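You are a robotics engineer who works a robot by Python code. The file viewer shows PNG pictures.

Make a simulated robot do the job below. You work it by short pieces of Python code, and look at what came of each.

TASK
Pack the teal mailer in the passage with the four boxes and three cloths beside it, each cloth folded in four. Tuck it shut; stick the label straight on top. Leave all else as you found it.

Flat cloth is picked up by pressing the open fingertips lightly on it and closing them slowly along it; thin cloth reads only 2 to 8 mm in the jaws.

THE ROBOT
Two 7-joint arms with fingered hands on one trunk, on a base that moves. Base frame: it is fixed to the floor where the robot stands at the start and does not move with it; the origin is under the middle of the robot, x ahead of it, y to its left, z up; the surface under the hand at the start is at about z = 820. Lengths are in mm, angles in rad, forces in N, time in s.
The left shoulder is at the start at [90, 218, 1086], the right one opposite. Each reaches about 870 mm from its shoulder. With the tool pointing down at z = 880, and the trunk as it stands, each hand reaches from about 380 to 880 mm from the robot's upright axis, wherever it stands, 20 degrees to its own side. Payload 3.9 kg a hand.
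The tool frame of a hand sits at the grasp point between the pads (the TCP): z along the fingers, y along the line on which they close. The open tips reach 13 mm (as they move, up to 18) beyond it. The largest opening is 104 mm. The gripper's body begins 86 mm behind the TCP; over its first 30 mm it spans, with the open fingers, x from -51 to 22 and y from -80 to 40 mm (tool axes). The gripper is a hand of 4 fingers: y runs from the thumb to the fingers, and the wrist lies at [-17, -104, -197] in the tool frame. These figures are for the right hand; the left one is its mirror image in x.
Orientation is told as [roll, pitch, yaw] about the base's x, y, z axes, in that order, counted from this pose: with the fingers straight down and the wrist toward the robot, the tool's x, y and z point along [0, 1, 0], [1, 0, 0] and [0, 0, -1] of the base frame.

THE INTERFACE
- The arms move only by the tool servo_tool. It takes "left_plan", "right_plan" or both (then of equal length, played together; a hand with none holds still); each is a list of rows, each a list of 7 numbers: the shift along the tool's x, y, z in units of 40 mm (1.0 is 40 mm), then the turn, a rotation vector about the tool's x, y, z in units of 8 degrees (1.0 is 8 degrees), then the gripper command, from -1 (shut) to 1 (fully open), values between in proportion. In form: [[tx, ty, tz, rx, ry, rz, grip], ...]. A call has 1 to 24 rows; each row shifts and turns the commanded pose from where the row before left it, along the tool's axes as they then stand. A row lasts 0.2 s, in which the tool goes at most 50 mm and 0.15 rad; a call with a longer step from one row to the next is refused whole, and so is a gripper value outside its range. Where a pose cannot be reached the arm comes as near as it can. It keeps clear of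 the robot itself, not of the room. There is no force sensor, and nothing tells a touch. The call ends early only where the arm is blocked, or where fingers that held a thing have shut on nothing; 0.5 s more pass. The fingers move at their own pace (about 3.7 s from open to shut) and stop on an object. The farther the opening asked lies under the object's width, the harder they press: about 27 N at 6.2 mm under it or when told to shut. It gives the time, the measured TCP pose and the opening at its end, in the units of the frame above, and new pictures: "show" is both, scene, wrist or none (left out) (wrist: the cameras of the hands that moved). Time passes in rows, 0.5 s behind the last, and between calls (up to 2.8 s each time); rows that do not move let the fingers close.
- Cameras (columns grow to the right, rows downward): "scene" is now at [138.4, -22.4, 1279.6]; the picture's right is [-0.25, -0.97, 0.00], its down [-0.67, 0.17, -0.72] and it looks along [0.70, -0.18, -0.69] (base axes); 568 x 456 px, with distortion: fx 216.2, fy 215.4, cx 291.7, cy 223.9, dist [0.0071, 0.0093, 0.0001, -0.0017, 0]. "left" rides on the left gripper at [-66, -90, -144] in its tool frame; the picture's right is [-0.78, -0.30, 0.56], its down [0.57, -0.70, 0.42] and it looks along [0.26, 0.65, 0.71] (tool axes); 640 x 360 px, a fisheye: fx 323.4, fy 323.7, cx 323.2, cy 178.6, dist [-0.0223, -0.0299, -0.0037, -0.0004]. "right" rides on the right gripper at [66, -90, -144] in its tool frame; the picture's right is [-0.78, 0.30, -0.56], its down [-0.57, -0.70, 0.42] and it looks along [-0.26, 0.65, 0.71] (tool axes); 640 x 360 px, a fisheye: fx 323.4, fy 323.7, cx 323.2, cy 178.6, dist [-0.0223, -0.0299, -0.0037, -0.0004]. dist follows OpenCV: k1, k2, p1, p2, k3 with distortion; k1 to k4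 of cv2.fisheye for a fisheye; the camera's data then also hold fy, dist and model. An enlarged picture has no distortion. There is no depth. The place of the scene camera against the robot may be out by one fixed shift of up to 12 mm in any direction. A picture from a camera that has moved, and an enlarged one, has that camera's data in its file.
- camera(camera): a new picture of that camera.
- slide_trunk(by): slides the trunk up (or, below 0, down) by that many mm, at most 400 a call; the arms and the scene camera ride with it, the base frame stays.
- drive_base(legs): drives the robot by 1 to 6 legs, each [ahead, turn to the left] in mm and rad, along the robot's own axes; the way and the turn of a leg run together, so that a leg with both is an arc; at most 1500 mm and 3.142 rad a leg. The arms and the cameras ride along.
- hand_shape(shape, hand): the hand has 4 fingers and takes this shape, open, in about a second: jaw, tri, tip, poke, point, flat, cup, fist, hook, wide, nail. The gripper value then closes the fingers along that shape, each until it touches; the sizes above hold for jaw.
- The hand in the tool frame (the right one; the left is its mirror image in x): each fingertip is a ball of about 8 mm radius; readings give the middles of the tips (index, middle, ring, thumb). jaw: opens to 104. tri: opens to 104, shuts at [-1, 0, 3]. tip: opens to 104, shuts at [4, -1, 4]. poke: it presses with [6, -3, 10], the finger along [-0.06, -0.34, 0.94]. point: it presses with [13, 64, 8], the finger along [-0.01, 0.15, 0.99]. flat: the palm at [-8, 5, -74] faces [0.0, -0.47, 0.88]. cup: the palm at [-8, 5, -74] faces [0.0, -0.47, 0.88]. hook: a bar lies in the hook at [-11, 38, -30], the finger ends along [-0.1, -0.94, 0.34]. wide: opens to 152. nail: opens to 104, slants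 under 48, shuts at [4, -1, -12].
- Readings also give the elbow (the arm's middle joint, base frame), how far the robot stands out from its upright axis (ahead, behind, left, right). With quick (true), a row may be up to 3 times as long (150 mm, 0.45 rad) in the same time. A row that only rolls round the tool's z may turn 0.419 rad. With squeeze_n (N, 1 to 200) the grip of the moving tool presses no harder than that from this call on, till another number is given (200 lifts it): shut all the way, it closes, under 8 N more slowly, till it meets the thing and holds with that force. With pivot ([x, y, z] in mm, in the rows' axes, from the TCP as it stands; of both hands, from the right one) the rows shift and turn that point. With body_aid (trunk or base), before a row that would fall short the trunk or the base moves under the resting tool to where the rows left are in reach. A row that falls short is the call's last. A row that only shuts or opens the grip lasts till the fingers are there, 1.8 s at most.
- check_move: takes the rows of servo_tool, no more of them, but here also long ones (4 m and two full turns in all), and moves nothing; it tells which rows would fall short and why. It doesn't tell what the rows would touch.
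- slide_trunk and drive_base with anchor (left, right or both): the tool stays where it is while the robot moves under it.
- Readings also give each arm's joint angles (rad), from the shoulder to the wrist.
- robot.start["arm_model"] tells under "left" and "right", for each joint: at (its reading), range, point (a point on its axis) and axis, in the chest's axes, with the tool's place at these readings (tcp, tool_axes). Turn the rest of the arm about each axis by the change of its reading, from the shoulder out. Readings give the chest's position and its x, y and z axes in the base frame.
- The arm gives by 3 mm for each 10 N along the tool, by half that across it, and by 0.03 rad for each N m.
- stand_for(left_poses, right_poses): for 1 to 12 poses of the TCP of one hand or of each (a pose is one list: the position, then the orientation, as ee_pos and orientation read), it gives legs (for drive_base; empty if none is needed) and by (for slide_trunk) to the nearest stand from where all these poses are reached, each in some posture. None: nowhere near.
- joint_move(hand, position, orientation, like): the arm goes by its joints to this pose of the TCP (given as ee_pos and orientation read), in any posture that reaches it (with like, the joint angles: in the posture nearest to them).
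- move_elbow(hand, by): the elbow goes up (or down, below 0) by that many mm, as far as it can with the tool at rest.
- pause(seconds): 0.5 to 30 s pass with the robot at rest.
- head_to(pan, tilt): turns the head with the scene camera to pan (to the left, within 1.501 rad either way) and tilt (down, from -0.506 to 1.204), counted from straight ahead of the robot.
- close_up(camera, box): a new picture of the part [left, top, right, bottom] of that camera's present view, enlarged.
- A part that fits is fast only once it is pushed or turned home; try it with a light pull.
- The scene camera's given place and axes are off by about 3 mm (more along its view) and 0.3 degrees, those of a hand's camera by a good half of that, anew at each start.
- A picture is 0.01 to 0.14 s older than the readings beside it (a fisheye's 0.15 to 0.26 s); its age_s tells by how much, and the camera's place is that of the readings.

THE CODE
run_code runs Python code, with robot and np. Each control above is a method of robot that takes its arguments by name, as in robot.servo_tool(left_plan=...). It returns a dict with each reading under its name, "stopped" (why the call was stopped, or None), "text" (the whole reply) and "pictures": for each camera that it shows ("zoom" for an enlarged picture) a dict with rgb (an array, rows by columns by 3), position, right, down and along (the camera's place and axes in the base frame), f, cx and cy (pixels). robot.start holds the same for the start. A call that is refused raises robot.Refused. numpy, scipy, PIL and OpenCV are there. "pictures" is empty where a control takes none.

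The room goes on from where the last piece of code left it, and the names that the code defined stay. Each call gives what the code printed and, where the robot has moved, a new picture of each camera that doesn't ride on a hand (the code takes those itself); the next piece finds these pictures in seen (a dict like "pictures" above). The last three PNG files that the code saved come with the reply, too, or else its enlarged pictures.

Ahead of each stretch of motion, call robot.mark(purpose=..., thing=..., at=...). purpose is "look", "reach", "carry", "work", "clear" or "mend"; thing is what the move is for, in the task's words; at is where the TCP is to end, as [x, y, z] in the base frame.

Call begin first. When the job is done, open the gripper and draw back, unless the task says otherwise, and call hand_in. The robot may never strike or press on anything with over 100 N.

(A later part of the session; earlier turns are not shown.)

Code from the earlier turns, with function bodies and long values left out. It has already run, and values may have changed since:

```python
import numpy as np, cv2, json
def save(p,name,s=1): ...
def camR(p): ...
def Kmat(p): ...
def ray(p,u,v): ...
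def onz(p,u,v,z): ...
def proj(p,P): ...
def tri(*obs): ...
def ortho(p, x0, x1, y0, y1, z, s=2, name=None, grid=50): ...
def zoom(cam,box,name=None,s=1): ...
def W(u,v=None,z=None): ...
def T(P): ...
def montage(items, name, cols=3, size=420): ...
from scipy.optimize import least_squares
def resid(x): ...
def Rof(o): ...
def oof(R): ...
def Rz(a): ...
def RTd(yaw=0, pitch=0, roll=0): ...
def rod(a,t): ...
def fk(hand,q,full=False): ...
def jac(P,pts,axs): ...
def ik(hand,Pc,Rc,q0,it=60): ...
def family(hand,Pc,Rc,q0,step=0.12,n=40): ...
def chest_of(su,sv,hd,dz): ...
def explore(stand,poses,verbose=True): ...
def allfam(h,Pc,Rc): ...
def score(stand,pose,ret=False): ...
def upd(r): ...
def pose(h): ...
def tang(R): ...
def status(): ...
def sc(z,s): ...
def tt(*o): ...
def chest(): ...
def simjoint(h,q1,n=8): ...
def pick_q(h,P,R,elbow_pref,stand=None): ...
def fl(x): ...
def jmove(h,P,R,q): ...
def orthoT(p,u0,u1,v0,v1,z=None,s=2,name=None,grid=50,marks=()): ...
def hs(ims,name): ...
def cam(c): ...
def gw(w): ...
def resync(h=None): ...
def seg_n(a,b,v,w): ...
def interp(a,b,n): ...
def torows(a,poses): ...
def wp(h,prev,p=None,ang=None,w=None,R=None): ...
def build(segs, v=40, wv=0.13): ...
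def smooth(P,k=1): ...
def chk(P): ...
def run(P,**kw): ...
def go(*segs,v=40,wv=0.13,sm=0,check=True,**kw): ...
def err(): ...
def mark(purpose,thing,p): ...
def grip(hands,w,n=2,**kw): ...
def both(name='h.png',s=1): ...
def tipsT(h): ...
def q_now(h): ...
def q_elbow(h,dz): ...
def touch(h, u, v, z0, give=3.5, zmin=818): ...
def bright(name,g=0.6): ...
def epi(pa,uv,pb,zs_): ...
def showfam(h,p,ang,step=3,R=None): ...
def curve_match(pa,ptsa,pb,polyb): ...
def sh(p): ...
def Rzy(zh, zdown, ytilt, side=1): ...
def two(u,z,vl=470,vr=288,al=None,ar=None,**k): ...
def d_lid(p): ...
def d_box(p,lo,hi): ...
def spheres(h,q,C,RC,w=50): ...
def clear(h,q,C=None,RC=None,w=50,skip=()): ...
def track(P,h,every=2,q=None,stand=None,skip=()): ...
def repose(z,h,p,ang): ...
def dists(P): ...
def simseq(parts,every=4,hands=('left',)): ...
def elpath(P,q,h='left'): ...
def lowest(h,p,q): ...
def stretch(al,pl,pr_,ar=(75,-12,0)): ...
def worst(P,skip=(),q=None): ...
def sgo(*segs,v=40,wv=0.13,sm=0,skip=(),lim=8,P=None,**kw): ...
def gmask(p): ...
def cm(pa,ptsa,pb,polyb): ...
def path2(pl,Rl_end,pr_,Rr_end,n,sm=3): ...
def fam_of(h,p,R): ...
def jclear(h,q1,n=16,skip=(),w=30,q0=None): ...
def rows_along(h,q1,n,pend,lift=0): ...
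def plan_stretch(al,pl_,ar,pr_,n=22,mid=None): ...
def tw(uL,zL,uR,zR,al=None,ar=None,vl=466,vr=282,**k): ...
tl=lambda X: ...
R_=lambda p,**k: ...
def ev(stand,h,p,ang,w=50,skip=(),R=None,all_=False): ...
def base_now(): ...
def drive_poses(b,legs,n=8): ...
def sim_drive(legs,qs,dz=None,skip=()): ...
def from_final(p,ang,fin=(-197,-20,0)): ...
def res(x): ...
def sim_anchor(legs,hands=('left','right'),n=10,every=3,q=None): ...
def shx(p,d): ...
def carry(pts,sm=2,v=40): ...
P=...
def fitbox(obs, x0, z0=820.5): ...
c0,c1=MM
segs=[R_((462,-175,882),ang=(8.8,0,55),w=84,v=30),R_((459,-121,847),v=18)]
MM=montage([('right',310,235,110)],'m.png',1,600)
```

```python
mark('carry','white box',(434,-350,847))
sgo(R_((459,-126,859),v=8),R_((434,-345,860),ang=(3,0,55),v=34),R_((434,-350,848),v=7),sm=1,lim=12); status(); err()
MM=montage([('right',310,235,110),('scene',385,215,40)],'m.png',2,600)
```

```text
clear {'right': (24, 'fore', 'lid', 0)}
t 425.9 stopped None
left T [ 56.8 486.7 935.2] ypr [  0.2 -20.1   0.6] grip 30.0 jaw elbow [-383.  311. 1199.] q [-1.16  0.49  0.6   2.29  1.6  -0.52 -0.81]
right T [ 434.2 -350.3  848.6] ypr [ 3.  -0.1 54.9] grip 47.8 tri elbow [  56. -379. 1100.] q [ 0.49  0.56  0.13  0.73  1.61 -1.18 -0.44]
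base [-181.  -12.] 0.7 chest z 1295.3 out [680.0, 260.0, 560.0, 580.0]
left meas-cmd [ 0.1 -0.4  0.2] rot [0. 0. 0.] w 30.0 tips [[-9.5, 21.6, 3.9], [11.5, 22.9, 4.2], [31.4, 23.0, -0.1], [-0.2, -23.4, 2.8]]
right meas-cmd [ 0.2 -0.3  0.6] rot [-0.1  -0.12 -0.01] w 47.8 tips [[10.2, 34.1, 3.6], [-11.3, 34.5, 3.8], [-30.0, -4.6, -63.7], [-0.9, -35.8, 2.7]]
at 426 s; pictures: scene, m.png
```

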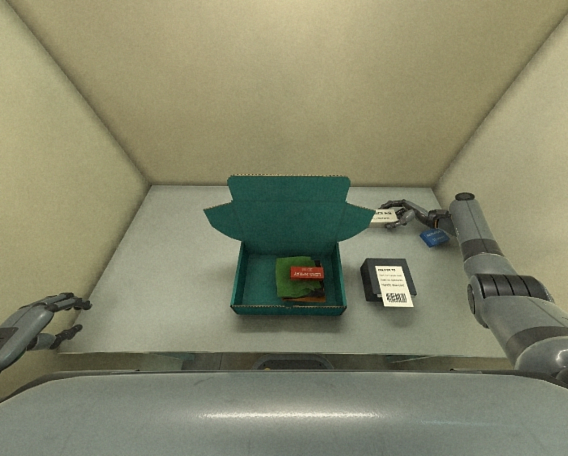

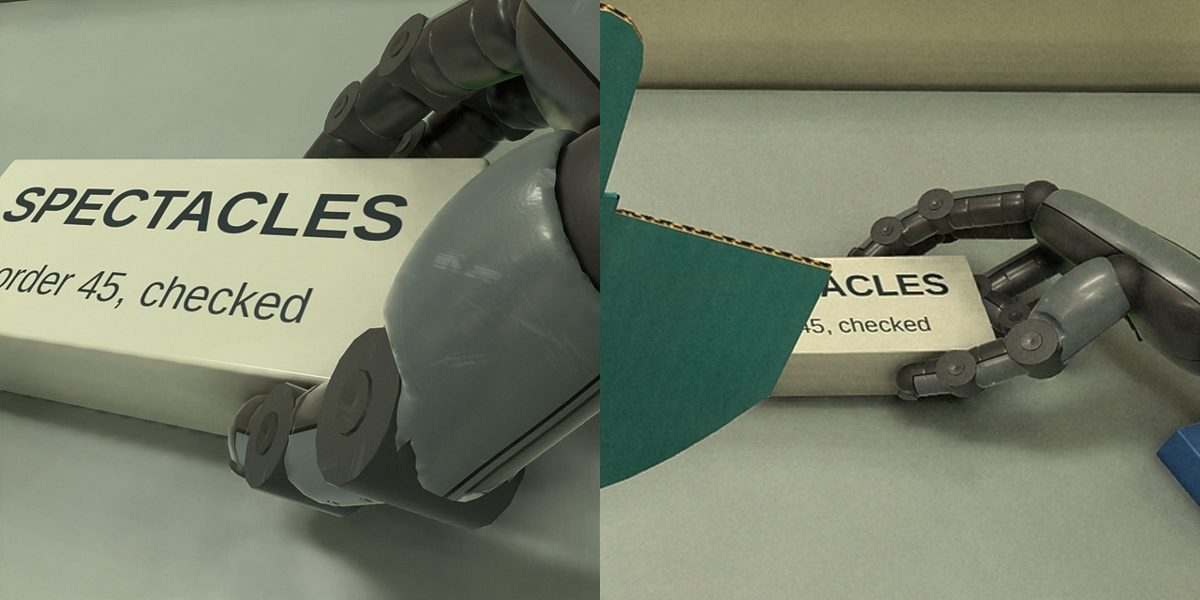

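```python
mark('reach','white box',(431,-299,851))
sgo(R_((434,-350,848),w=74,n=2),dict(right={},n=1),R_((433,-335,862),ang=(3,0,30)),R_((431.5,-299,851),ang=(3,0,-6),w=72),sm=1,lim=12); err()
grip('right',20,n=3,squeeze_n=22); status(); err()
MM=montage([('right',310,235,110),('scene',385,215,40)],'m.png',2,600)
P=carry([((431,-312,890),(3,0,-6),20),((400,-350,935),(35,0,-6),40),((310,-350,955),(80,0,-6),40),((195,-300,960),(92,0,-6),40),((190,-100,958),(92,0,-6),40),((190,60,955),(90,0,-6),40),((191,76,925),(90,0,-6),20)])
q_=track(P,'right',3); print(len(P['right']))
```

```text
clear {'right': (-15, 'barrel', 'lid', 11)}
Traceback (most recent call last):
  File "code223", line 2, in <module>
    sgo(R_((434,-350,848),w=74,n=2),dict(right={},n=1),R_((433,-335,862),ang=(3,0,30)),R_((431.5,-299,851),ang=(3,0,-6),w=72),sm=1,lim=12); err()
    ~~~^^^^^^^^^^^^^^^^^^^^^^^^^^^^^^^^^^^^^^^^^^^^^^^^^^^^^^^^^^^^^^^^^^^^^^^^^^^^^^^^^^^^^^^^^^^^^^^^^^^^^^^^^^^^^^^^^^^^^^^^^^^^^^^^^^^
  File "code140", line 17, in sgo
    if min(x[0] for x in w.values())<lim: raise RuntimeError('clearance')
                                          ^^^^^^^^^^^^^^^^^^^^^^^^^^^^^^^
RuntimeError: clearance
at 426 s; pictures: none, as the robot has not moved
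```

```python
for rl,vv in [(0,-306),(5,-302),(8,-300),(0,-315)]:
    P=build([R_((433,-335,862),ang=(3,0,30),w=74),R_((431.5,vv,851),ang=(3,0,rl),w=72)]); print(rl,vv,worst(P))
track(P,'right',3)
for rl in (0,5,8):
    print(rl,[(o[1],o[2],o[3]) for o in ev((*base_now(),225),'right',(190,76,853),(90,0,rl),66,skip=('mailerL',),all_=True)][:12:2])
```

```text
0 -306 {'right': (8, 'barrel', 'lid', 8)}
5 -302 {'right': (20, 'barrel', 'lid', 7)}
8 -300 {'right': (27, 'barrel', 'lid', 6)}
0 -315 {'right': (17, 'barrel', 'lid', 8)}
r 0  tcp [ 434 -346  852] wr [ 338 -510  968] el [  30 -383 1085] m 0.91 j 6 q4 1.0 (38, 'palm', 'table')
r 3  tcp [ 433 -335  862] wr [ 335 -453 1024] el [ -10 -398 1074] m 1.03 j 2 q4 1.4 (72, 'palm', 'table')
r 6  tcp [ 432 -323  855] wr [ 331 -386 1044] el [ -19 -394 1068] m 0.99 j 4 q4 1.5 (62, 'barrel', 'lid')
r 8  tcp [ 431 -315  851] wr [ 328 -337 1048] el [ -18 -384 1062] m 0.96 j 4 q4 1.6 (17, 'barrel', 'lid')
worst (17, 'barrel', 'lid', 8)
0 [(np.float64(0.41), (-6, 'barrel', 'lid'), [197, -277, 1287]), (np.float64(0.36), (18, 'barrel', 'lid'), [197, -277, 1290]), (np.float64(0.37), (25, 'barrel', 'lid'), [195, -284, 1286]), (np.float64(0.45), (19, 'barrel', 'lid'), [190, -298, 1272]), (np.float64(0.58), (15, 'barrel', 'lid'), [177, -323, 1239]), (np.float64(0.56), (14, 'barrel', 'lid'), [143, -349, 1180])]
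5 [(np.float64(0.42), (-6, 'barrel', 'lid'), [194, -284, 1277]), (np.float64(0.36), (10, 'barrel', 'lid'), [196, -278, 1287]), (np.float64(0.36), (4, 'barrel', 'lid'), [197, -278, 1290]), (np.float64(0.44), (0, 'barrel', 'lid'), [194, -287, 1283]), (np.float64(0.6), (-3, 'barrel', 'lid'), [182, -313, 1250]), (np.float64(0.59), (-3, 'barrel', 'lid'), [147, -344, 1184])]
8 [(np.float64(0.39), (-3, 'barrel', 'lid'), [195, -281, 1279]), (np.float64(0.34), (-3, 'barrel', 'lid'), [198, -272, 1291]), (np.float64(0.34), (-8, 'barrel', 'lid'), [199, -269, 1298]), (np.float64(0.41), (-12, 'barrel', 'lid'), [198, -274, 1295]), (np.float64(0.62), (-13, 'barrel', 'lid'), [186, -306, 1258]), (np.float64(0.62), (-13, 'barrel', 'lid'), [150, -341, 1186])]
at 426 s; pictures: none, as the robot has not moved
```

```python
st_=(*base_now(),225)
for ang in [(3,0,-2),(3,6,-2)]:
    print(ang,[(o[1].item(),o[2][:2],o[3]) for o in ev(st_,'right',(431.5,-304,851),ang,72,all_=True)][:14])
for ang in [(90,0,-2),(90,6,-2),(87,0,-2)]:
    print(ang,[(o[1].item(),o[2],o[3]) for o in ev(st_,'right',(190,76,853),ang,66,skip=('mailerL',),all_=True)][3:12])
```

```text
(3, 0, -2) [(0.04, (25, 'cam'), [146, -399, 1332]), (0.15, (25, 'cam'), [136, -413, 1322]), (0.27, (25, 'cam'), [125, -426, 1311]), (0.42, (25, 'cam'), [113, -438, 1296]), (0.59, (25, 'cam'), [100, -448, 1280]), (0.77, (25, 'cam'), [87, -457, 1261]), (0.9, (25, 'cam'), [72, -462, 1239]), (0.89, (25, 'cam'), [58, -465, 1216]), (0.89, (25, 'cam'), [42, -464, 1190]), (0.9, (19, 'barrel'), [27, -457, 1161]), (0.91, (12, 'barrel'), [11, -444, 1131]), (0.92, (5, 'barrel'), [-3, -422, 1099]), (0.94, (1, 'barrel'), [-13, -392, 1070]), (0.88, (0, 'barrel'), [-20, -356, 1046])]
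(3, 6, -2) [(0.04, (41, 'cam'), [151, -391, 1336]), (0.13, (41, 'cam'), [144, -402, 1328]), (0.26, (41, 'cam'), [134, -415, 1317]), (0.42, (41, 'cam'), [123, -428, 1302]), (0.61, (41, 'cam'), [109, -440, 1283]), (0.81, (38, 'barrel'), [95, -450, 1262]), (0.92, (30, 'barrel'), [81, -456, 1238]), (0.92, (24, 'barrel'), [66, -458, 1212]), (0.93, (18, 'barrel'), [51, -455, 1184]), (0.94, (14, 'barrel'), [36, -446, 1153]), (0.96, (11, 'barrel'), [22, -429, 1121]), (0.98, (10, 'barrel'), [11, -404, 1090]), (0.92, (11, 'barrel'), [3, -371, 1064]), (0.8, (6, 'fore'), [0, -333, 1044])]
(90, 0, -2) [(0.35, (29, 'fore', 'lid'), [197, -278, 1291]), (0.37, (33, 'barrel', 'lid'), [195, -283, 1286]), (0.4, (30, 'barrel', 'lid'), [193, -291, 1279]), (0.45, (27, 'barrel', 'lid'), [190, -300, 1269]), (0.53, (25, 'barrel', 'lid'), [184, -312, 1255]), (0.57, (23, 'barrel', 'lid'), [175, -325, 1235]), (0.56, (22, 'barrel', 'lid'), [161, -339, 1209]), (0.55, (21, 'barrel', 'lid'), [141, -350, 1178]), (0.54, (21, 'barrel', 'lid'), [115, -357, 1143])]
(90, 6, -2) [(0.25, (24, 'fore', 'lid'), [202, -234, 1323]), (0.28, (31, 'fore', 'lid'), [202, -242, 1317]), (0.32, (30, 'barrel', 'lid'), [201, -251, 1310]), (0.38, (27, 'barrel', 'lid'), [199, -264, 1298]), (0.47, (25, 'barrel', 'lid'), [195, -280, 1280]), (0.58, (23, 'barrel', 'lid'), [187, -299, 1255]), (0.57, (22, 'barrel', 'lid'), [174, -317, 1223]), (0.56, (21, 'barrel', 'lid'), [154, -332, 1187]), (0.56, (21, 'barrel', 'lid'), [128, -340, 1149])]
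(87, 0, -2) [(0.33, (30, 'fore', 'lid'), [197, -275, 1293]), (0.36, (39, 'fore', 'lid'), [195, -283, 1287]), (0.4, (36, 'barrel', 'lid'), [193, -292, 1278]), (0.46, (33, 'barrel', 'lid'), [188, -303, 1266]), (0.54, (31, 'barrel', 'lid'), [182, -315, 1250]), (0.57, (29, 'barrel', 'lid'), [172, -329, 1229]), (0.55, (27, 'barrel', 'lid'), [157, -342, 1203]), (0.54, (26, 'barrel', 'lid'), [136, -353, 1172]), (0.54, (26, 'barrel', 'lid'), [110, -358, 1138])]
at 426 s; pictures: none, as the robot has not moved
```

```python
mark('reach','white box',(431.5,-304,851))
sgo(R_((434,-350,848),w=74,n=2),dict(right={},n=1),R_((433,-332,860),ang=(3,0,25)),lim=12)
upd(robot.move_elbow(hand='right',by=140)); status()
sgo(R_((431.5,-304,851),ang=(3,0,-2),w=72),lim=15); err()
grip('right',20,n=3,squeeze_n=22); status(); err()
MM=montage([('right',310,235,110),('scene',385,215,40)],'m.png',2,600)
P=carry([((431,-318,890),(6,0,-2),20),((405,-360,935),(40,0,-2),40),((320,-355,955),(85,0,-2),40),((192,-310,962),(92,0,-2),40),((188,-100,958),(92,0,-2),40),((188,60,955),(90,0,-2),40),((190,76,925),(89,0,-2),20)])
q_=track(P,'right',3); print(len(P['right']))
```

```text
clear {'right': (26, 'palm', 'table', 0)}
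t 430.5 stopped None
left T [ 56.8 486.7 935.2] ypr [  0.2 -20.1   0.6] grip 30.0 jaw elbow [-383.  311. 1199.] q [-1.16  0.49  0.6   2.29  1.6  -0.52 -0.81]
right T [ 432.9 -332.2  860.3] ypr [ 2.9  0.  25.2] grip 76.6 tri elbow [  32. -478. 1208.] q [ 0.61  1.18 -1.08  1.47  1.59 -0.35  0.31]
base [-181.  -12.] 0.7 chest z 1295.6 out [690.0, 260.0, 560.0, 530.0]
clear {'right': (25, 'cam', 'lid', 3)}
left meas-cmd [-0.   0.1 -0.2] rot [0. 0. 0.] w 30.0 tips [[-9.5, 21.6, 3.9], [11.5, 22.9, 4.2], [31.4, 23.0, -0.1], [-0.2, -23.4, 2.8]]
right meas-cmd [0.6 0.2 0.5] rot [-0.   -0.06 -0.18] w 73.4 tips [[11.0, 44.0, 4.4], [-10.6, 43.0, 2.7], [-30.2, -6.8, -52.4], [0.3, -44.3, 2.8]]
t 433.2 stopped None
left T [ 56.9 486.7 935.1] ypr [  0.2 -20.1   0.6] grip 30.0 jaw elbow [-383.  311. 1199.] q [-1.16  0.49  0.6   2.29  1.6  -0.52 -0.81]
right T [ 432.1 -304.2  851.1] ypr [ 2.8 -0.1 -1.9] grip 49.9 tri elbow [  37. -463. 1180.] q [ 0.58  1.07 -1.12  1.61  0.48 -0.68  1.06]
base [-181.  -12.] 0.7 chest z 1296.2 out [680.0, 260.0, 560.0, 520.0]
left meas-cmd [ 0.2 -0.4  0.1] rot [0. 0. 0.] w 30.0 tips [[-9.5, 21.6, 3.9], [11.5, 22.9, 4.2], [31.4, 23.0, -0.1], [-0.2, -23.4, 2.8]]
right meas-cmd [ 0.6 -0.2  0.1] rot [ 0.11 -0.11 -0.18] w 49.9 tips [[9.8, 32.8, 4.0], [-10.9, 32.6, 3.4], [-30.5, -7.1, -60.4], [-1.0, -36.8, 2.5]]
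r 0  tcp [ 431 -309  864] wr [ 328 -326 1061] el [  35 -468 1190] m 0.87 j 4 q4 1.6 (27, 'cam', 'lid')
r 3  tcp [ 425 -327  899] wr [ 326 -359 1096] el [  27 -487 1230] m 0.78 j 4 q4 1.7 (42, 'cam', 'lid')
r 6  tcp [ 410 -351  926] wr [ 328 -416 1123] el [  26 -498 1286] m 0.76 j 4 q4 1.8 (42, 'upper', 'wallR')
r 9  tcp [ 381 -359  941] wr [ 326 -448 1138] el [  16 -502 1298] m 0.8 j 4 q4 1.7 (38, 'upper', 'wallR')
r 12  tcp [ 344 -356  949] wr [ 322 -459 1146] el [   8 -506 1299] m 0.68 j 5 q4 1.7 (34, 'upper', 'wallR')
r 15  tcp [ 287 -343  957] wr [ 291 -448 1154] el [ -14 -513 1317] m 0.62 j 5 q4 1.8 (27, 'upper', 'wallR')
r 18  tcp [ 204 -301  961] wr [ 217 -405 1158] el [ -53 -517 1354] m 0.32 j 4 q4 2.2 (23, 'upper', 'wallR')
r 21  tcp [ 190 -205  960] wr [ 204 -309 1157] el [ -27 -516 1326] m 0.12 j 4 q4 2.4 (24, 'upper', 'wallR')
r 24  tcp [ 188 -101  958] wr [ 202 -205 1155] el [  31 -493 1265] m 0.09 j 4 q4 2.4 (38, 'thumb', 'mailerR')
r 27  tcp [188  -4 956] wr [ 199 -108 1153] el [  87 -438 1206] m 0.18 j 4 q4 2.3 (21, 'barrel', 'lid')
r 30  tcp [189  66 939] wr [ 198  -38 1136] el [ 116 -379 1167] m 0.34 j 4 q4 2.2 (22, 'barrel', 'lid')
r 31  tcp [190  76 925] wr [ 198  -29 1122] el [ 116 -369 1157] m 0.39 j 4 q4 2.1 (22, 'barrel', 'lid')
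worst (21, 'barrel', 'lid', 26)
32
at 433 s; pictures: scene, m.png
```

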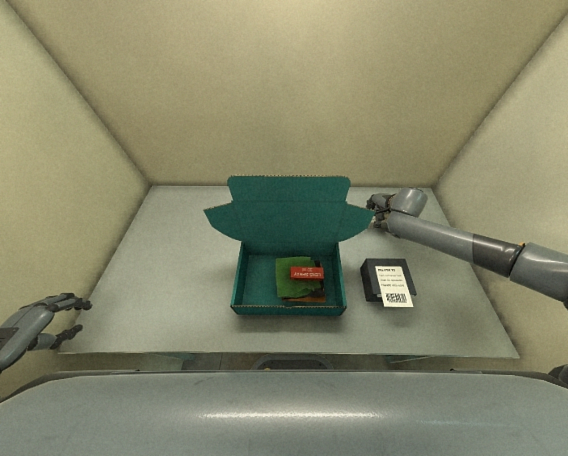

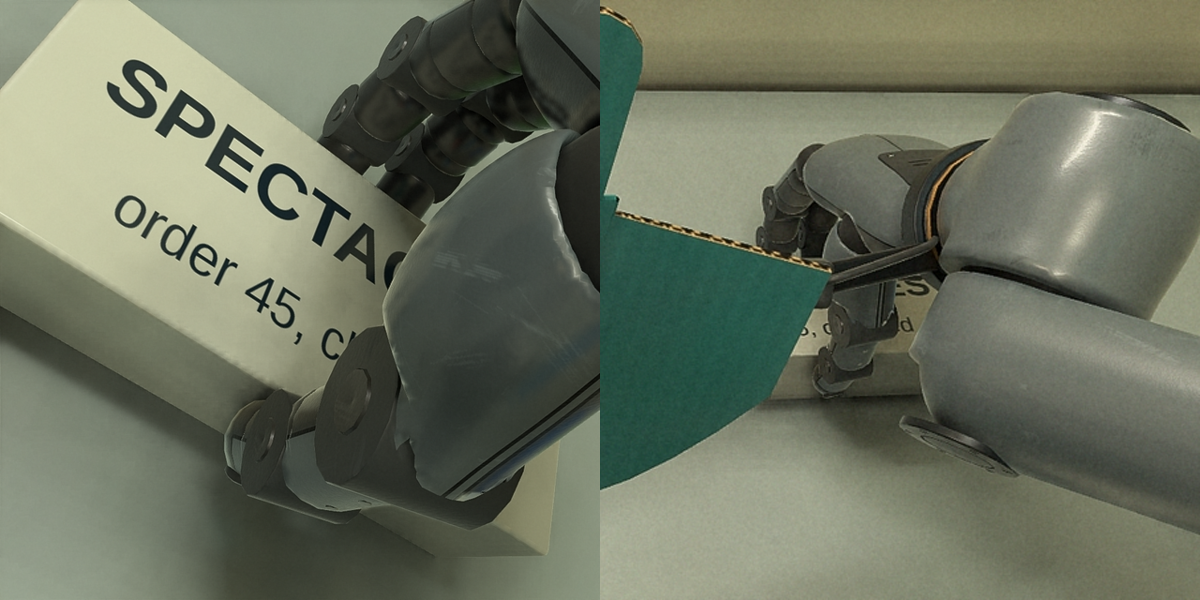

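```python
MM=montage([('right',225,170,65),('right',405,330,30)],'m.png',2,640)
```

```text
at 433 s; pictures: m.png
```

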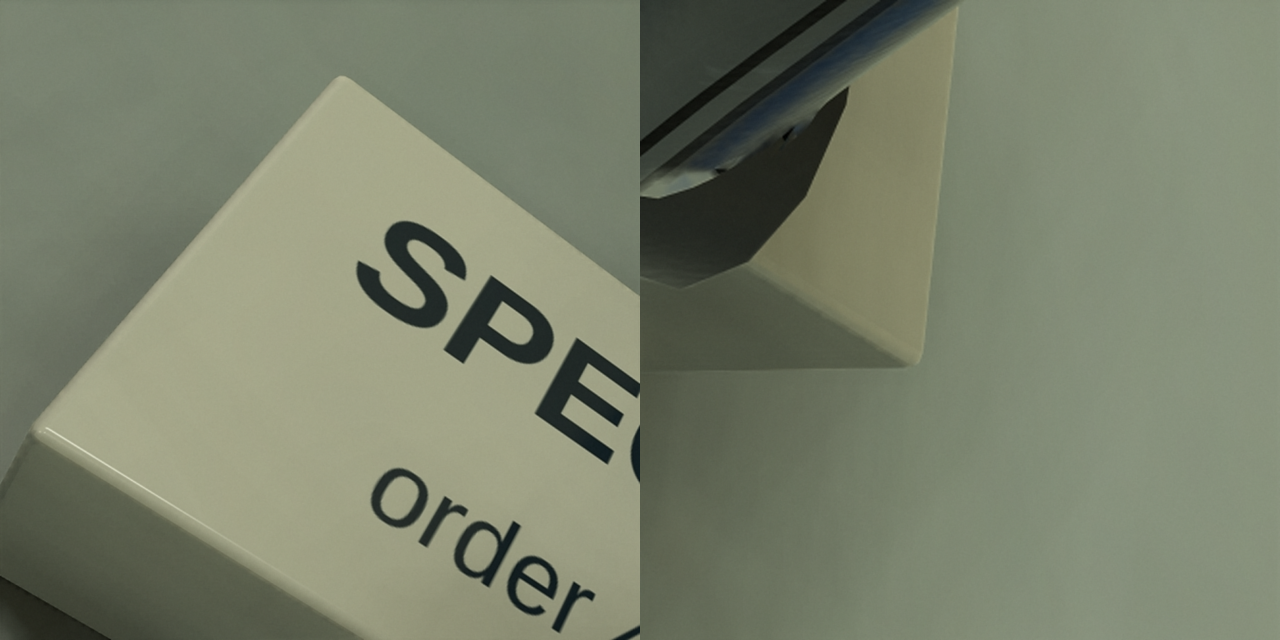

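```python
Pl,Rw=pose('right')
for c_,uv in [(MM[0],(342,73)),(MM[0],(30,432)),(MM[1],(921,367))]: print([(Rw.T@(onz(c_,*uv,z_)-Pl)).round(0).tolist() for z_ in (858.5,861)])
```

```text
[[83.0, 26.0, -10.0], [83.0, 23.0, -13.0]]
[[82.0, -33.0, -10.0], [82.0, -34.0, -13.0]]
[[-72.0, -31.0, -5.0], [-70.0, -32.0, -8.0]]
at 433 s; pictures: none, as the robot has not moved
```

```python
P=carry([((431,-318,890),(6,0,-2),20),((405,-360,935),(40,0,-2),40),((320,-355,955),(85,0,-2),40),((194,-310,962),(92,0,-2),40),((192,-100,958),(92,0,-2),40),((194,62,956),(89,0,-2),40),((197,76,935),(88,0,-2),20)])
mark('carry','white box',(197,77,854))
sgo(P=P,lim=12); status(); err()
z=zoom('scene',[215,205,365,325],'z.png',1.5); both('h.png')
```

```text
clear {'right': (17, 'barrel', 'lid', 26)}
t 440.8 stopped None
left T [ 56.8 486.7 935.1] ypr [  0.2 -20.1   0.6] grip 30.0 jaw elbow [-383.  311. 1199.] q [-1.16  0.49  0.6   2.29  1.6  -0.52 -0.81]
right T [196.9  75.7 935.7] ypr [88.  -0.1 -1.7] grip 49.2 tri elbow [ 115. -369. 1156.] q [ 0.84  0.7  -1.32  2.13  0.91 -0.9   0.04]
base [-181.  -12.] 0.7 chest z 1295.8 out [430.0, 260.0, 560.0, 420.0]
left meas-cmd [ 0.1 -0.4  0.1] rot [0. 0. 0.] w 30.0 tips [[-9.5, 21.6, 3.9], [11.5, 22.9, 4.2], [31.4, 23.0, -0.1], [-0.2, -23.4, 2.8]]
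right meas-cmd [-0.1 -0.3  0.7] rot [0.12 0.28 0.02] w 49.2 tips [[9.8, 32.8, 4.0], [-11.0, 32.0, 4.3], [-30.5, -3.8, -63.4], [-1.2, -37.2, 3.8]]
at 441 s; pictures: scene, z.png, h.png
```

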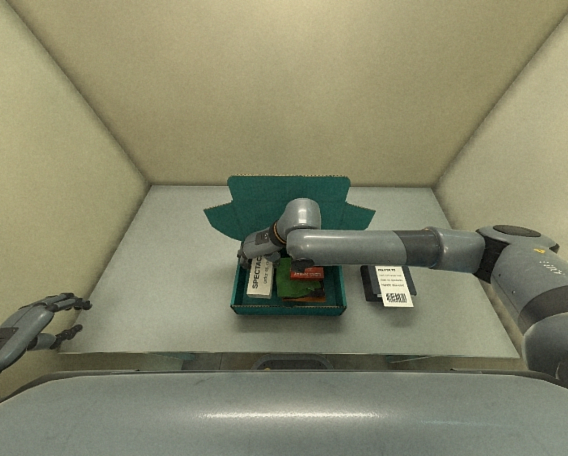

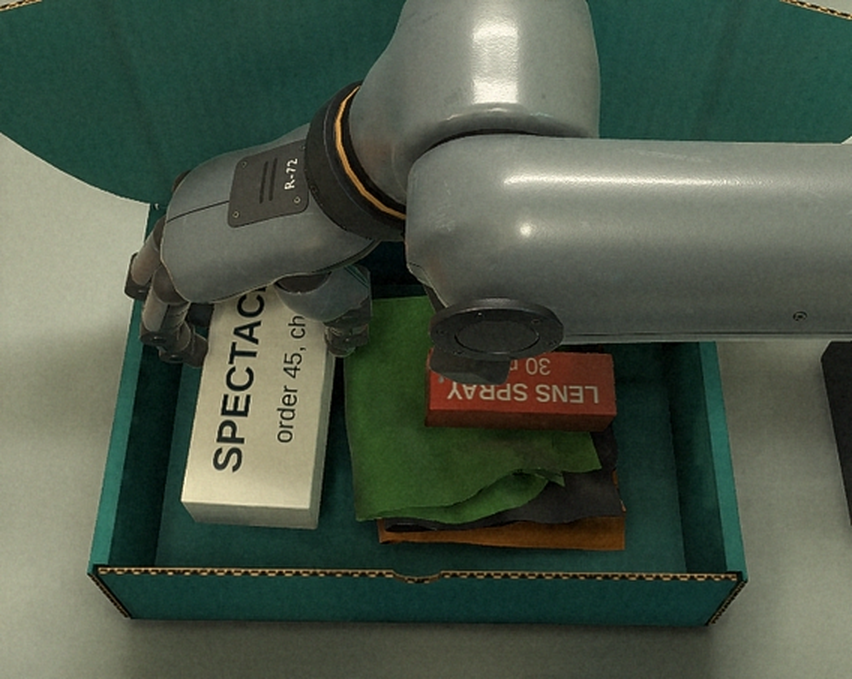

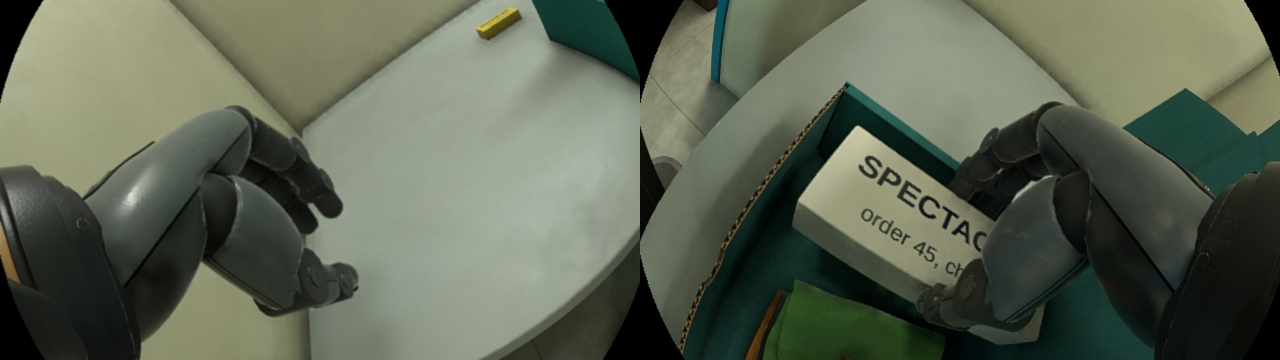

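```python
sgo(R_((197,78,872),v=20),R_((197,78,854),v=7),dict(right={},n=1),lim=3); err()
z=zoom('scene',[215,205,365,325],'z.png',1.5); MM=montage([('right',270,220,120)],'m.png',1,600)
```

```text
clear {'right': (15, 'finger', 'mailerL', 6)}
left meas-cmd [-0.7 -0.8  0.3] rot [ 0.   -0.06 -0.  ] w 30.0 tips [[-9.5, 21.6, 3.9], [11.5, 22.9, 4.2], [31.4, 23.0, -0.1], [-0.2, -23.4, 2.8]]
right meas-cmd [0.3 0.9 6.9] rot [ 0.68 -0.2   0.07] w 48.0 tips [[9.9, 31.6, 3.9], [-11.0, 32.0, 4.3], [-30.5, -3.8, -63.4], [-0.8, -37.4, 2.7]]
at 442 s; pictures: scene, z.png, m.png
```

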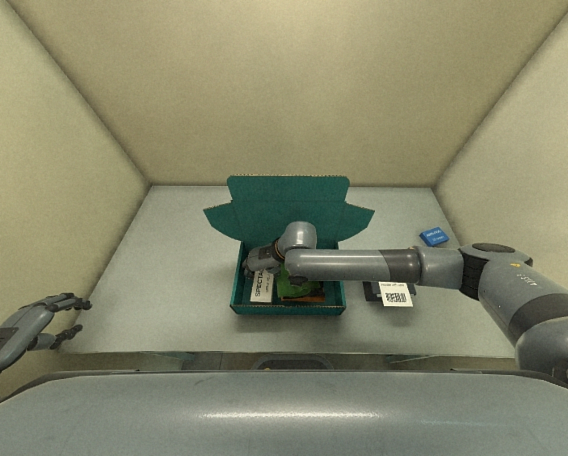

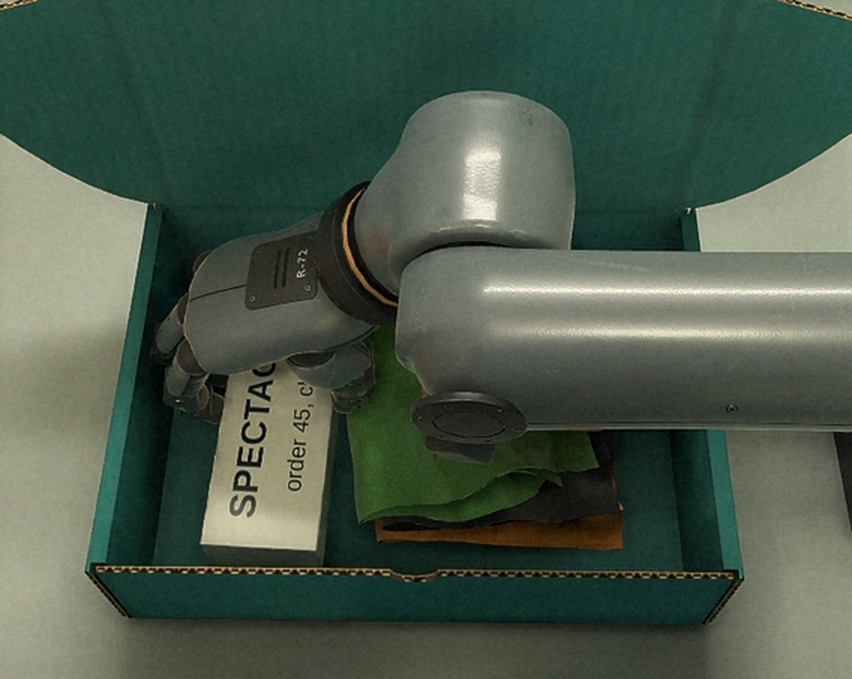

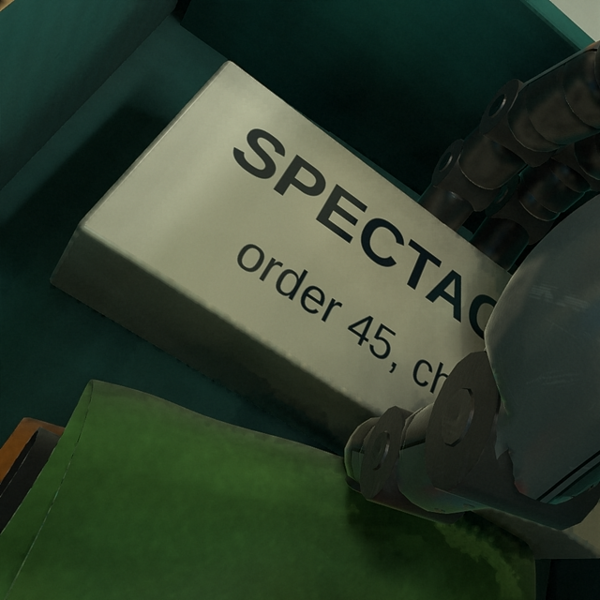

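```python
mark('clear','white box',(190,60,950))
sgo(R_((197,78,860),n=1),R_((197,76,860),w=65,n=2),dict(right={},n=1),R_((196,75,905),v=20),R_((190,55,950),v=30),lim=0); status(); err()
z=zoom('scene',[215,205,365,325],'z.png',1.5); MM=montage([('right',270,220,120),('scene',433,237,18)],'m.png',2,600)
```

```text
clear {'right': (0, 'finger', 'mailerL', 2)}
t 444.6 stopped None
left T [ 57.2 486.6 935.1] ypr [  0.2 -20.1   0.6] grip 30.0 jaw elbow [-383.  311. 1199.] q [-1.16  0.49  0.6   2.29  1.6  -0.52 -0.81]
right T [189.3  54.9 951.2] ypr [88.  -0.2 -2.2] grip 64.6 tri elbow [ 108. -391. 1168.] q [ 0.83  0.79 -1.3   2.23  0.92 -0.9   0.04]
base [-181.  -12.] 0.7 chest z 1295.6 out [420.0, 260.0, 560.0, 440.0]
left meas-cmd [ 0.4 -0.5  0.1] rot [0. 0. 0.] w 30.0 tips [[-9.5, 21.6, 3.9], [11.5, 22.9, 4.2], [31.4, 23.0, -0.1], [-0.2, -23.4, 2.8]]
right meas-cmd [-0.7 -0.1  1.2] rot [ 0.22 -0.19  0.01] w 64.6 tips [[10.1, 40.2, 4.1], [-10.4, 39.8, 3.8], [-30.1, -6.8, -55.1], [0.5, -41.1, 3.5]]
at 445 s; pictures: scene, z.png, m.png
```

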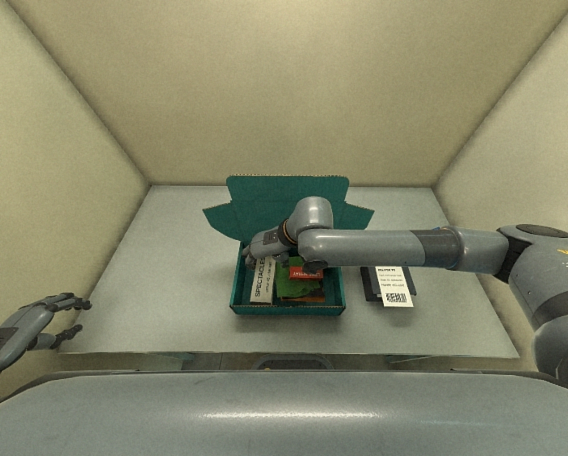

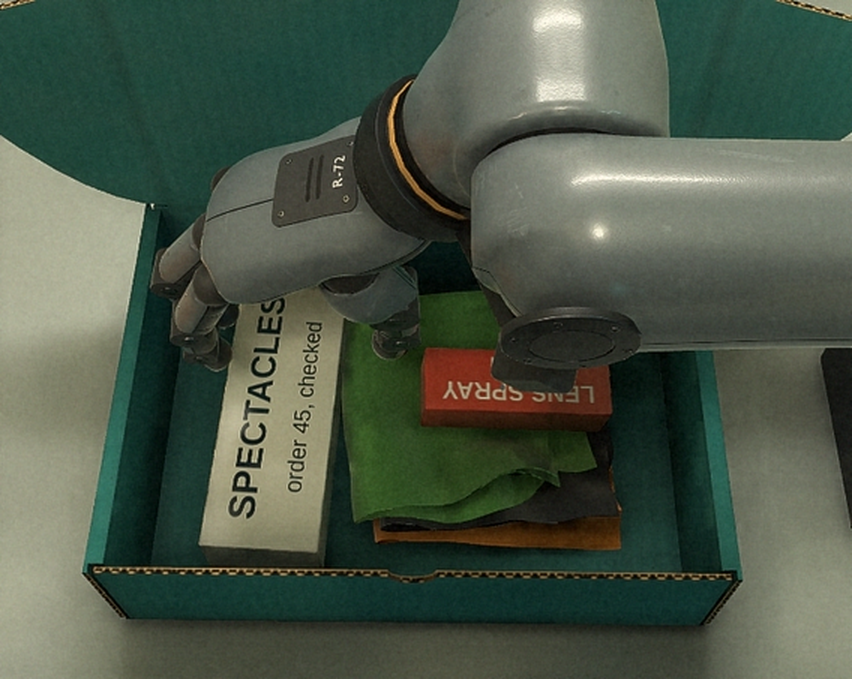

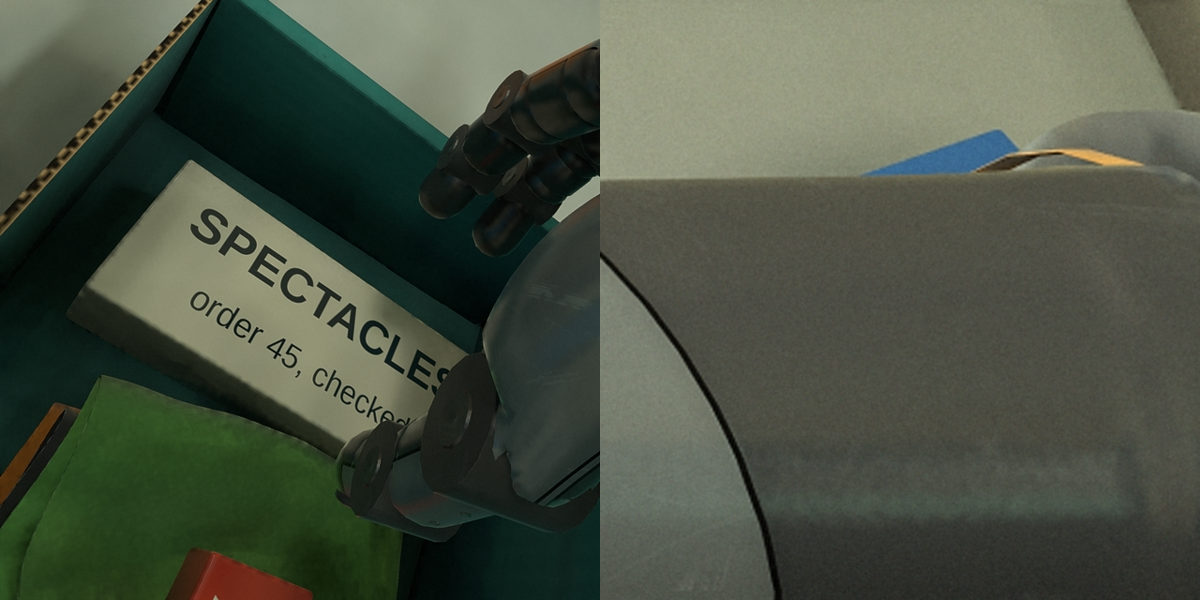

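```python
segs=[R_((195,-170,965),ang=(90,0,-2)),R_((235,-380,960),ang=(62,0,-10)),R_((320,-475,920),ang=(25,0,-15),w=74),R_((345,-500,885),ang=(20,0,-15),v=25)]
P=build(segs); smooth(P,2); print(len(P['right'])); track(P,'right',2);
```

```text
20
r 0  tcp [191  18 952] wr [ 198  -87 1149] el [  93 -421 1185] m 0.22 j 4 q4 2.3 (23, 'barrel', 'lid')
r 2  tcp [192 -58 958] wr [ 201 -162 1154] el [  53 -473 1231] m 0.12 j 4 q4 2.4 (27, 'barrel', 'lid')
r 4  tcp [ 195 -132  962] wr [ 204 -237 1159] el [  10 -504 1284] m 0.08 j 4 q4 2.4 (36, 'upper', 'wallR')
r 6  tcp [ 202 -205  964] wr [ 199 -308 1162] el [ -32 -517 1328] m 0.09 j 4 q4 2.4 (23, 'upper', 'wallR')
r 8  tcp [ 215 -275  962] wr [ 186 -374 1161] el [ -64 -517 1363] m 0.14 j 4 q4 2.4 (20, 'finger', 'lid')
r 10  tcp [ 229 -344  960] wr [ 176 -434 1158] el [ -82 -513 1384] m 0.24 j 4 q4 2.3 (27, 'upper', 'wallR')
r 12  tcp [ 250 -395  953] wr [ 175 -469 1150] el [ -84 -513 1384] m 0.32 j 4 q4 2.2 (27, 'upper', 'wallR')
r 14  tcp [ 278 -427  940] wr [ 185 -480 1136] el [ -79 -517 1368] m 0.38 j 4 q4 2.1 (23, 'upper', 'wallR')
r 16  tcp [ 306 -459  926] wr [ 200 -485 1121] el [ -75 -523 1335] m 0.54 j 4 q4 2.0 (17, 'upper', 'wallR')
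r 18  tcp [ 332 -487  902] wr [ 223 -495 1096] el [ -64 -524 1295] m 0.7 j 4 q4 1.8 (16, 'upper', 'wallR')
r 19  tcp [ 345 -500  885] wr [ 235 -503 1079] el [ -55 -522 1275] m 0.79 j 4 q4 1.7 (18, 'upper', 'wallR')
worst (15, 'upper', 'wallR', 17)
at 445 s; pictures: none, as the robot has not moved
```

```python
for dz in (-90,-130):
    q_=q_elbow('right',dz); C,RC=chest(); print(dz,T(C+RC@fk('right',q_,True)[2][3]).round(0),q_.round(2),clear('right',q_)); track(P,'right',4,q=q_)
```

```text
-90 [  44. -361. 1080.] [ 0.48  0.58 -1.    2.2   0.83 -1.2  -0.19] (26, 'barrel', 'lid')
r 0  tcp [191  18 952] wr [ 198  -87 1149] el [  30 -391 1091] m 0.24 j 4 q4 2.3 (23, 'barrel', 'lid')
r 4  tcp [ 195 -132  962] wr [ 204 -237 1159] el [ -43 -489 1168] m 0.11 j 4 q4 2.4 (38, 'flange', 'lid')
r 8  tcp [ 215 -275  962] wr [ 186 -374 1161] el [-119 -524 1255] m 0.18 j 4 q4 2.3 (16, 'upper', 'wallR')
r 12  tcp [ 250 -395  953] wr [ 175 -469 1150] el [-153 -524 1269] m 0.36 j 4 q4 2.2 (16, 'upper', 'wallR')
r 16  tcp [ 306 -459  926] wr [ 201 -485 1121] el [-133 -519 1229] m 0.53 j 4 q4 2.0 (21, 'upper', 'wallR')
r 19  tcp [ 345 -500  885] wr [ 235 -503 1079] el [-103 -501 1174] m 0.78 j 4 q4 1.7 (39, 'upper', 'wallR')
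worst (15, 'upper', 'wallR', 9)
-130 [  -2. -320. 1038.] [ 0.3   0.39 -0.86  2.18  0.72 -1.38 -0.36] (27, 'barrel', 'lid')
r 0  tcp [191  18 952] wr [ 198  -87 1149] el [ -15 -346 1043] m 0.27 j 4 q4 2.2 (24, 'barrel', 'lid')
r 4  tcp [ 195 -132  962] wr [ 204 -237 1159] el [ -79 -433 1083] m 0.13 j 4 q4 2.4 (38, 'flange', 'lid')
r 8  tcp [ 215 -275  962] wr [ 186 -374 1161] el [-152 -460 1114] m 0.19 j 4 q4 2.3 (20, 'finger', 'lid')
r 12  tcp [ 250 -395  953] wr [ 175 -469 1150] el [-176 -455 1114] m 0.36 j 4 q4 2.2 (46, 'finger', 'disp')
r 16  tcp [ 306 -459  926] wr [ 201 -485 1121] el [-147 -440 1091] m 0.54 j 4 q4 2.0 (58, 'barrel', 'wallR')
r 19  tcp [ 345 -500  885] wr [ 235 -503 1079] el [-107 -426 1075] m 0.8 j 4 q4 1.7 (40, 'barrel', 'wallR')
worst (20, 'finger', 'lid', 8)
at 445 s; pictures: none, as the robot has not moved
```

```python
mark('reach','blue box',(348,-507,838))
upd(robot.move_elbow(hand='right',by=-130)); status()
sgo(P=P,lim=18); status(); err()
MM=montage([('right',290,250,100),('scene',433,237,20)],'m.png',2,640)
```

```text
t 446.1 stopped None
left T [ 57.2 486.9 934.9] ypr [  0.2 -20.1   0.6] grip 30.0 jaw elbow [-383.  311. 1199.] q [-1.16  0.49  0.6   2.29  1.6  -0.52 -0.81]
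right T [190.5  55.2 951.1] ypr [88.  -0.1 -2. ] grip 64.6 tri elbow [  -3. -317. 1037.] q [ 0.29  0.38 -0.85  2.17  0.72 -1.4  -0.36]
base [-181.  -12.] 0.7 chest z 1295.7 out [430.0, 260.0, 560.0, 380.0]
clear {'right': (20, 'finger', 'lid', 8)}
t 450.8 stopped None
left T [ 56.8 487.  935. ] ypr [  0.2 -20.1   0.6] grip 30.0 jaw elbow [-383.  311. 1199.] q [-1.16  0.49  0.6   2.29  1.6  -0.52 -0.81]
right T [ 344.7 -499.7  885.3] ypr [ 20.4   0.1 -14.8] grip 73.4 tri elbow [-105. -418. 1069.] q [-0.08  0.66  0.12  1.72  0.71 -0.99 -0.47]
base [-181.  -12.] 0.7 chest z 1295.5 out [600.0, 260.0, 560.0, 540.0]
left meas-cmd [ 0.  -0.1  0. ] rot [0. 0. 0.] w 30.0 tips [[-9.5, 21.6, 3.9], [11.5, 22.9, 4.2], [31.4, 23.0, -0.1], [-0.2, -23.4, 2.8]]
right meas-cmd [-0.3  0.3  0.3] rot [0.16 0.18 0.41] w 73.4 tips [[10.8, 45.3, 4.3], [-10.8, 45.0, 4.0], [-30.1, -6.8, -55.1], [-0.3, -46.2, 2.8]]
at 451 s; pictures: scene, m.png
```

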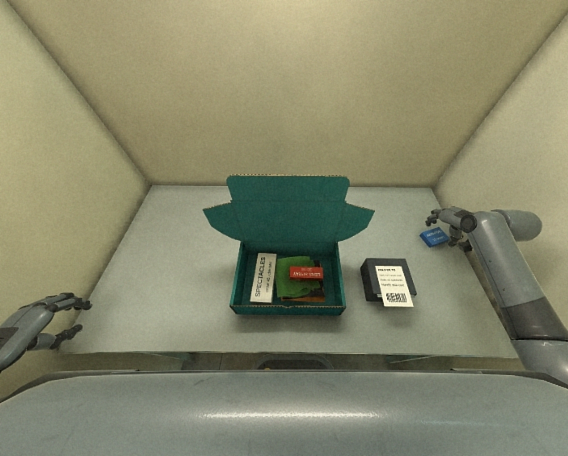

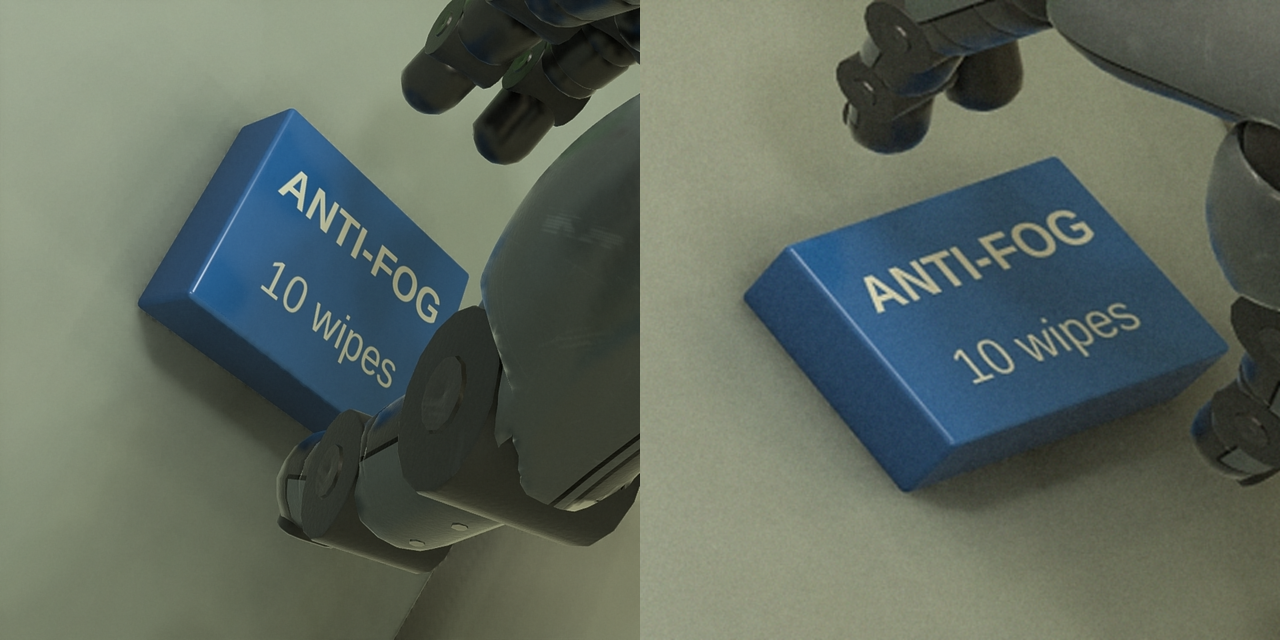

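```python
c0,c1=MM[0],sh(MM[1])
o0=[(c0,(1,-1,1),(293,108)),(c0,(-1,-1,1),(469,276)),(c0,(1,1,1),(190,297)),(c0,(1,1,0),(137,304)),(c0,(1,-1,0),(243,126))]
o1=[(c1,(1,-1,1),(787,246)),(c1,(-1,-1,1),(1056,156)),(c1,(-1,1,1),(1228,346)),(c1,(1,1,1),(952,448)),(c1,(1,1,0),(906,492)),(c1,(1,-1,0),(742,296))]
print(fitbox(o0,[348,-507,110,75,55,22]),fitbox(o1,[348,-507,110,75,55,22]))
print(tt((c0,293,108),(c1,787,246)),tt((c0,190,297),(c1,952,448)),tt((c0,137,304),(c1,906,492)),tt((c0,469,276),(c1,1056,156)))
```

```text
(array([ 359.6, -512.1,  110.7,   75.5,   54.9,   21. ]), np.float64(1.6)) (array([ 356.8, -511.5,  110.2,   74.1,   54. ,   20. ]), np.float64(2.3))
(array([ 368.8, -466.4,  843.7]), [0.9, 0.9]) (array([ 320.8, -487.6,  838.4]), [1.3, 1.3]) (array([ 319.3, -486. ,  821.2]), [0.9, 0.9]) (array([ 391.4, -533.3,  847. ]), [1.0, 1.0])
at 451 s; pictures: none, as the robot has not moved
```

```python
sgo(R_((358,-509,862),ang=(20.5,0,-13),v=20),R_((359,-511,838),v=13),sm=0,lim=15); err()
grip('right',20,n=3,squeeze_n=14); status(); err()
MM=montage([('right',290,250,100),('scene',433,237,20)],'m.png',2,500)
P=carry([((352,-500,875),(21,0,-13),20),((290,-430,935),(50,0,-13),40),((215,-300,952),(88,0,-13),40),((208,-120,950),(94,0,-13),40),((198,60,948),(90,0,-13),40),((196,76,915),(88,0,-13),20)])
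q_=track(P,'right',3); print(len(P['right']))
```

```text
clear {'right': (22, 'barrel', 'wallR', 3)}
left meas-cmd [ 0.3 -0.2  0. ] rot [0. 0. 0.] w 30.0 tips [[-9.5, 21.6, 3.9], [11.5, 22.9, 4.2], [31.4, 23.0, -0.1], [-0.2, -23.4, 2.8]]
right meas-cmd [0.  0.3 0.9] rot [-0.22 -0.08 -0.09] w 73.4 tips [[10.8, 45.3, 4.3], [-10.8, 45.0, 4.0], [-30.1, -6.8, -55.1], [-0.3, -46.2, 2.8]]
t 453.8 stopped None
left T [ 57.  486.9 935. ] ypr [  0.2 -20.1   0.6] grip 30.0 jaw elbow [-383.  311. 1199.] q [-1.16  0.49  0.6   2.29  1.6  -0.52 -0.81]
right T [ 358.8 -510.6  839.1] ypr [ 20.4   0.1 -13.2] grip 47.8 tri elbow [ -82. -413. 1066.] q [-0.    0.65  0.07  1.52  0.76 -0.9  -0.56]
base [-181.  -12.] 0.7 chest z 1295.5 out [600.0, 260.0, 560.0, 550.0]
left meas-cmd [ 0.2 -0.2  0. ] rot [0. 0. 0.] w 30.0 tips [[-9.5, 21.6, 3.9], [11.5, 22.9, 4.2], [31.4, 23.0, -0.1], [-0.2, -23.4, 2.8]]
right meas-cmd [-0.2  0.4  1.1] rot [-0.26  0.03 -0.09] w 47.8 tips [[9.8, 32.9, 4.1], [-10.2, 32.2, 3.4], [-31.0, -6.2, -61.7], [0.1, -32.4, 2.9]]
r 0  tcp [ 355 -505  856] wr [ 247 -516 1052] el [ -89 -416 1068] m 0.93 j 4 q4 1.6 (27, 'barrel', 'wallR')
r 3  tcp [ 321 -465  905] wr [ 220 -503 1100] el [-126 -437 1086] m 0.67 j 4 q4 1.8 (40, 'barrel', 'wallR')
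r 6  tcp [ 278 -408  937] wr [ 197 -480 1132] el [-154 -452 1104] m 0.47 j 4 q4 2.0 (52, 'finger', 'disp')
r 9  tcp [ 240 -343  946] wr [ 187 -437 1142] el [-164 -456 1113] m 0.33 j 4 q4 2.2 (35, 'finger', 'disp')
r 12  tcp [ 214 -263  951] wr [ 185 -367 1147] el [-154 -457 1111] m 0.19 j 4 q4 2.3 (36, 'finger', 'lid')
r 15  tcp [ 209 -156  950] wr [ 187 -262 1146] el [-112 -438 1087] m 0.11 j 4 q4 2.4 (25, 'finger', 'mailerR')
r 18  tcp [204 -48 949] wr [ 181 -154 1144] el [ -63 -390 1053] m 0.15 j 4 q4 2.4 (40, 'finger', 'lid')
r 21  tcp [198  49 942] wr [ 170  -55 1137] el [ -28 -323 1030] m 0.3 j 4 q4 2.2 (45, 'finger', 'lid')
r 23  tcp [196  76 915] wr [ 164  -27 1110] el [ -32 -304 1024] m 0.4 j 4 q4 2.1 (33, 'finger', 'mailerL')
worst (25, 'finger', 'mailerR', 15)
24
at 454 s; pictures: scene, m.png
```

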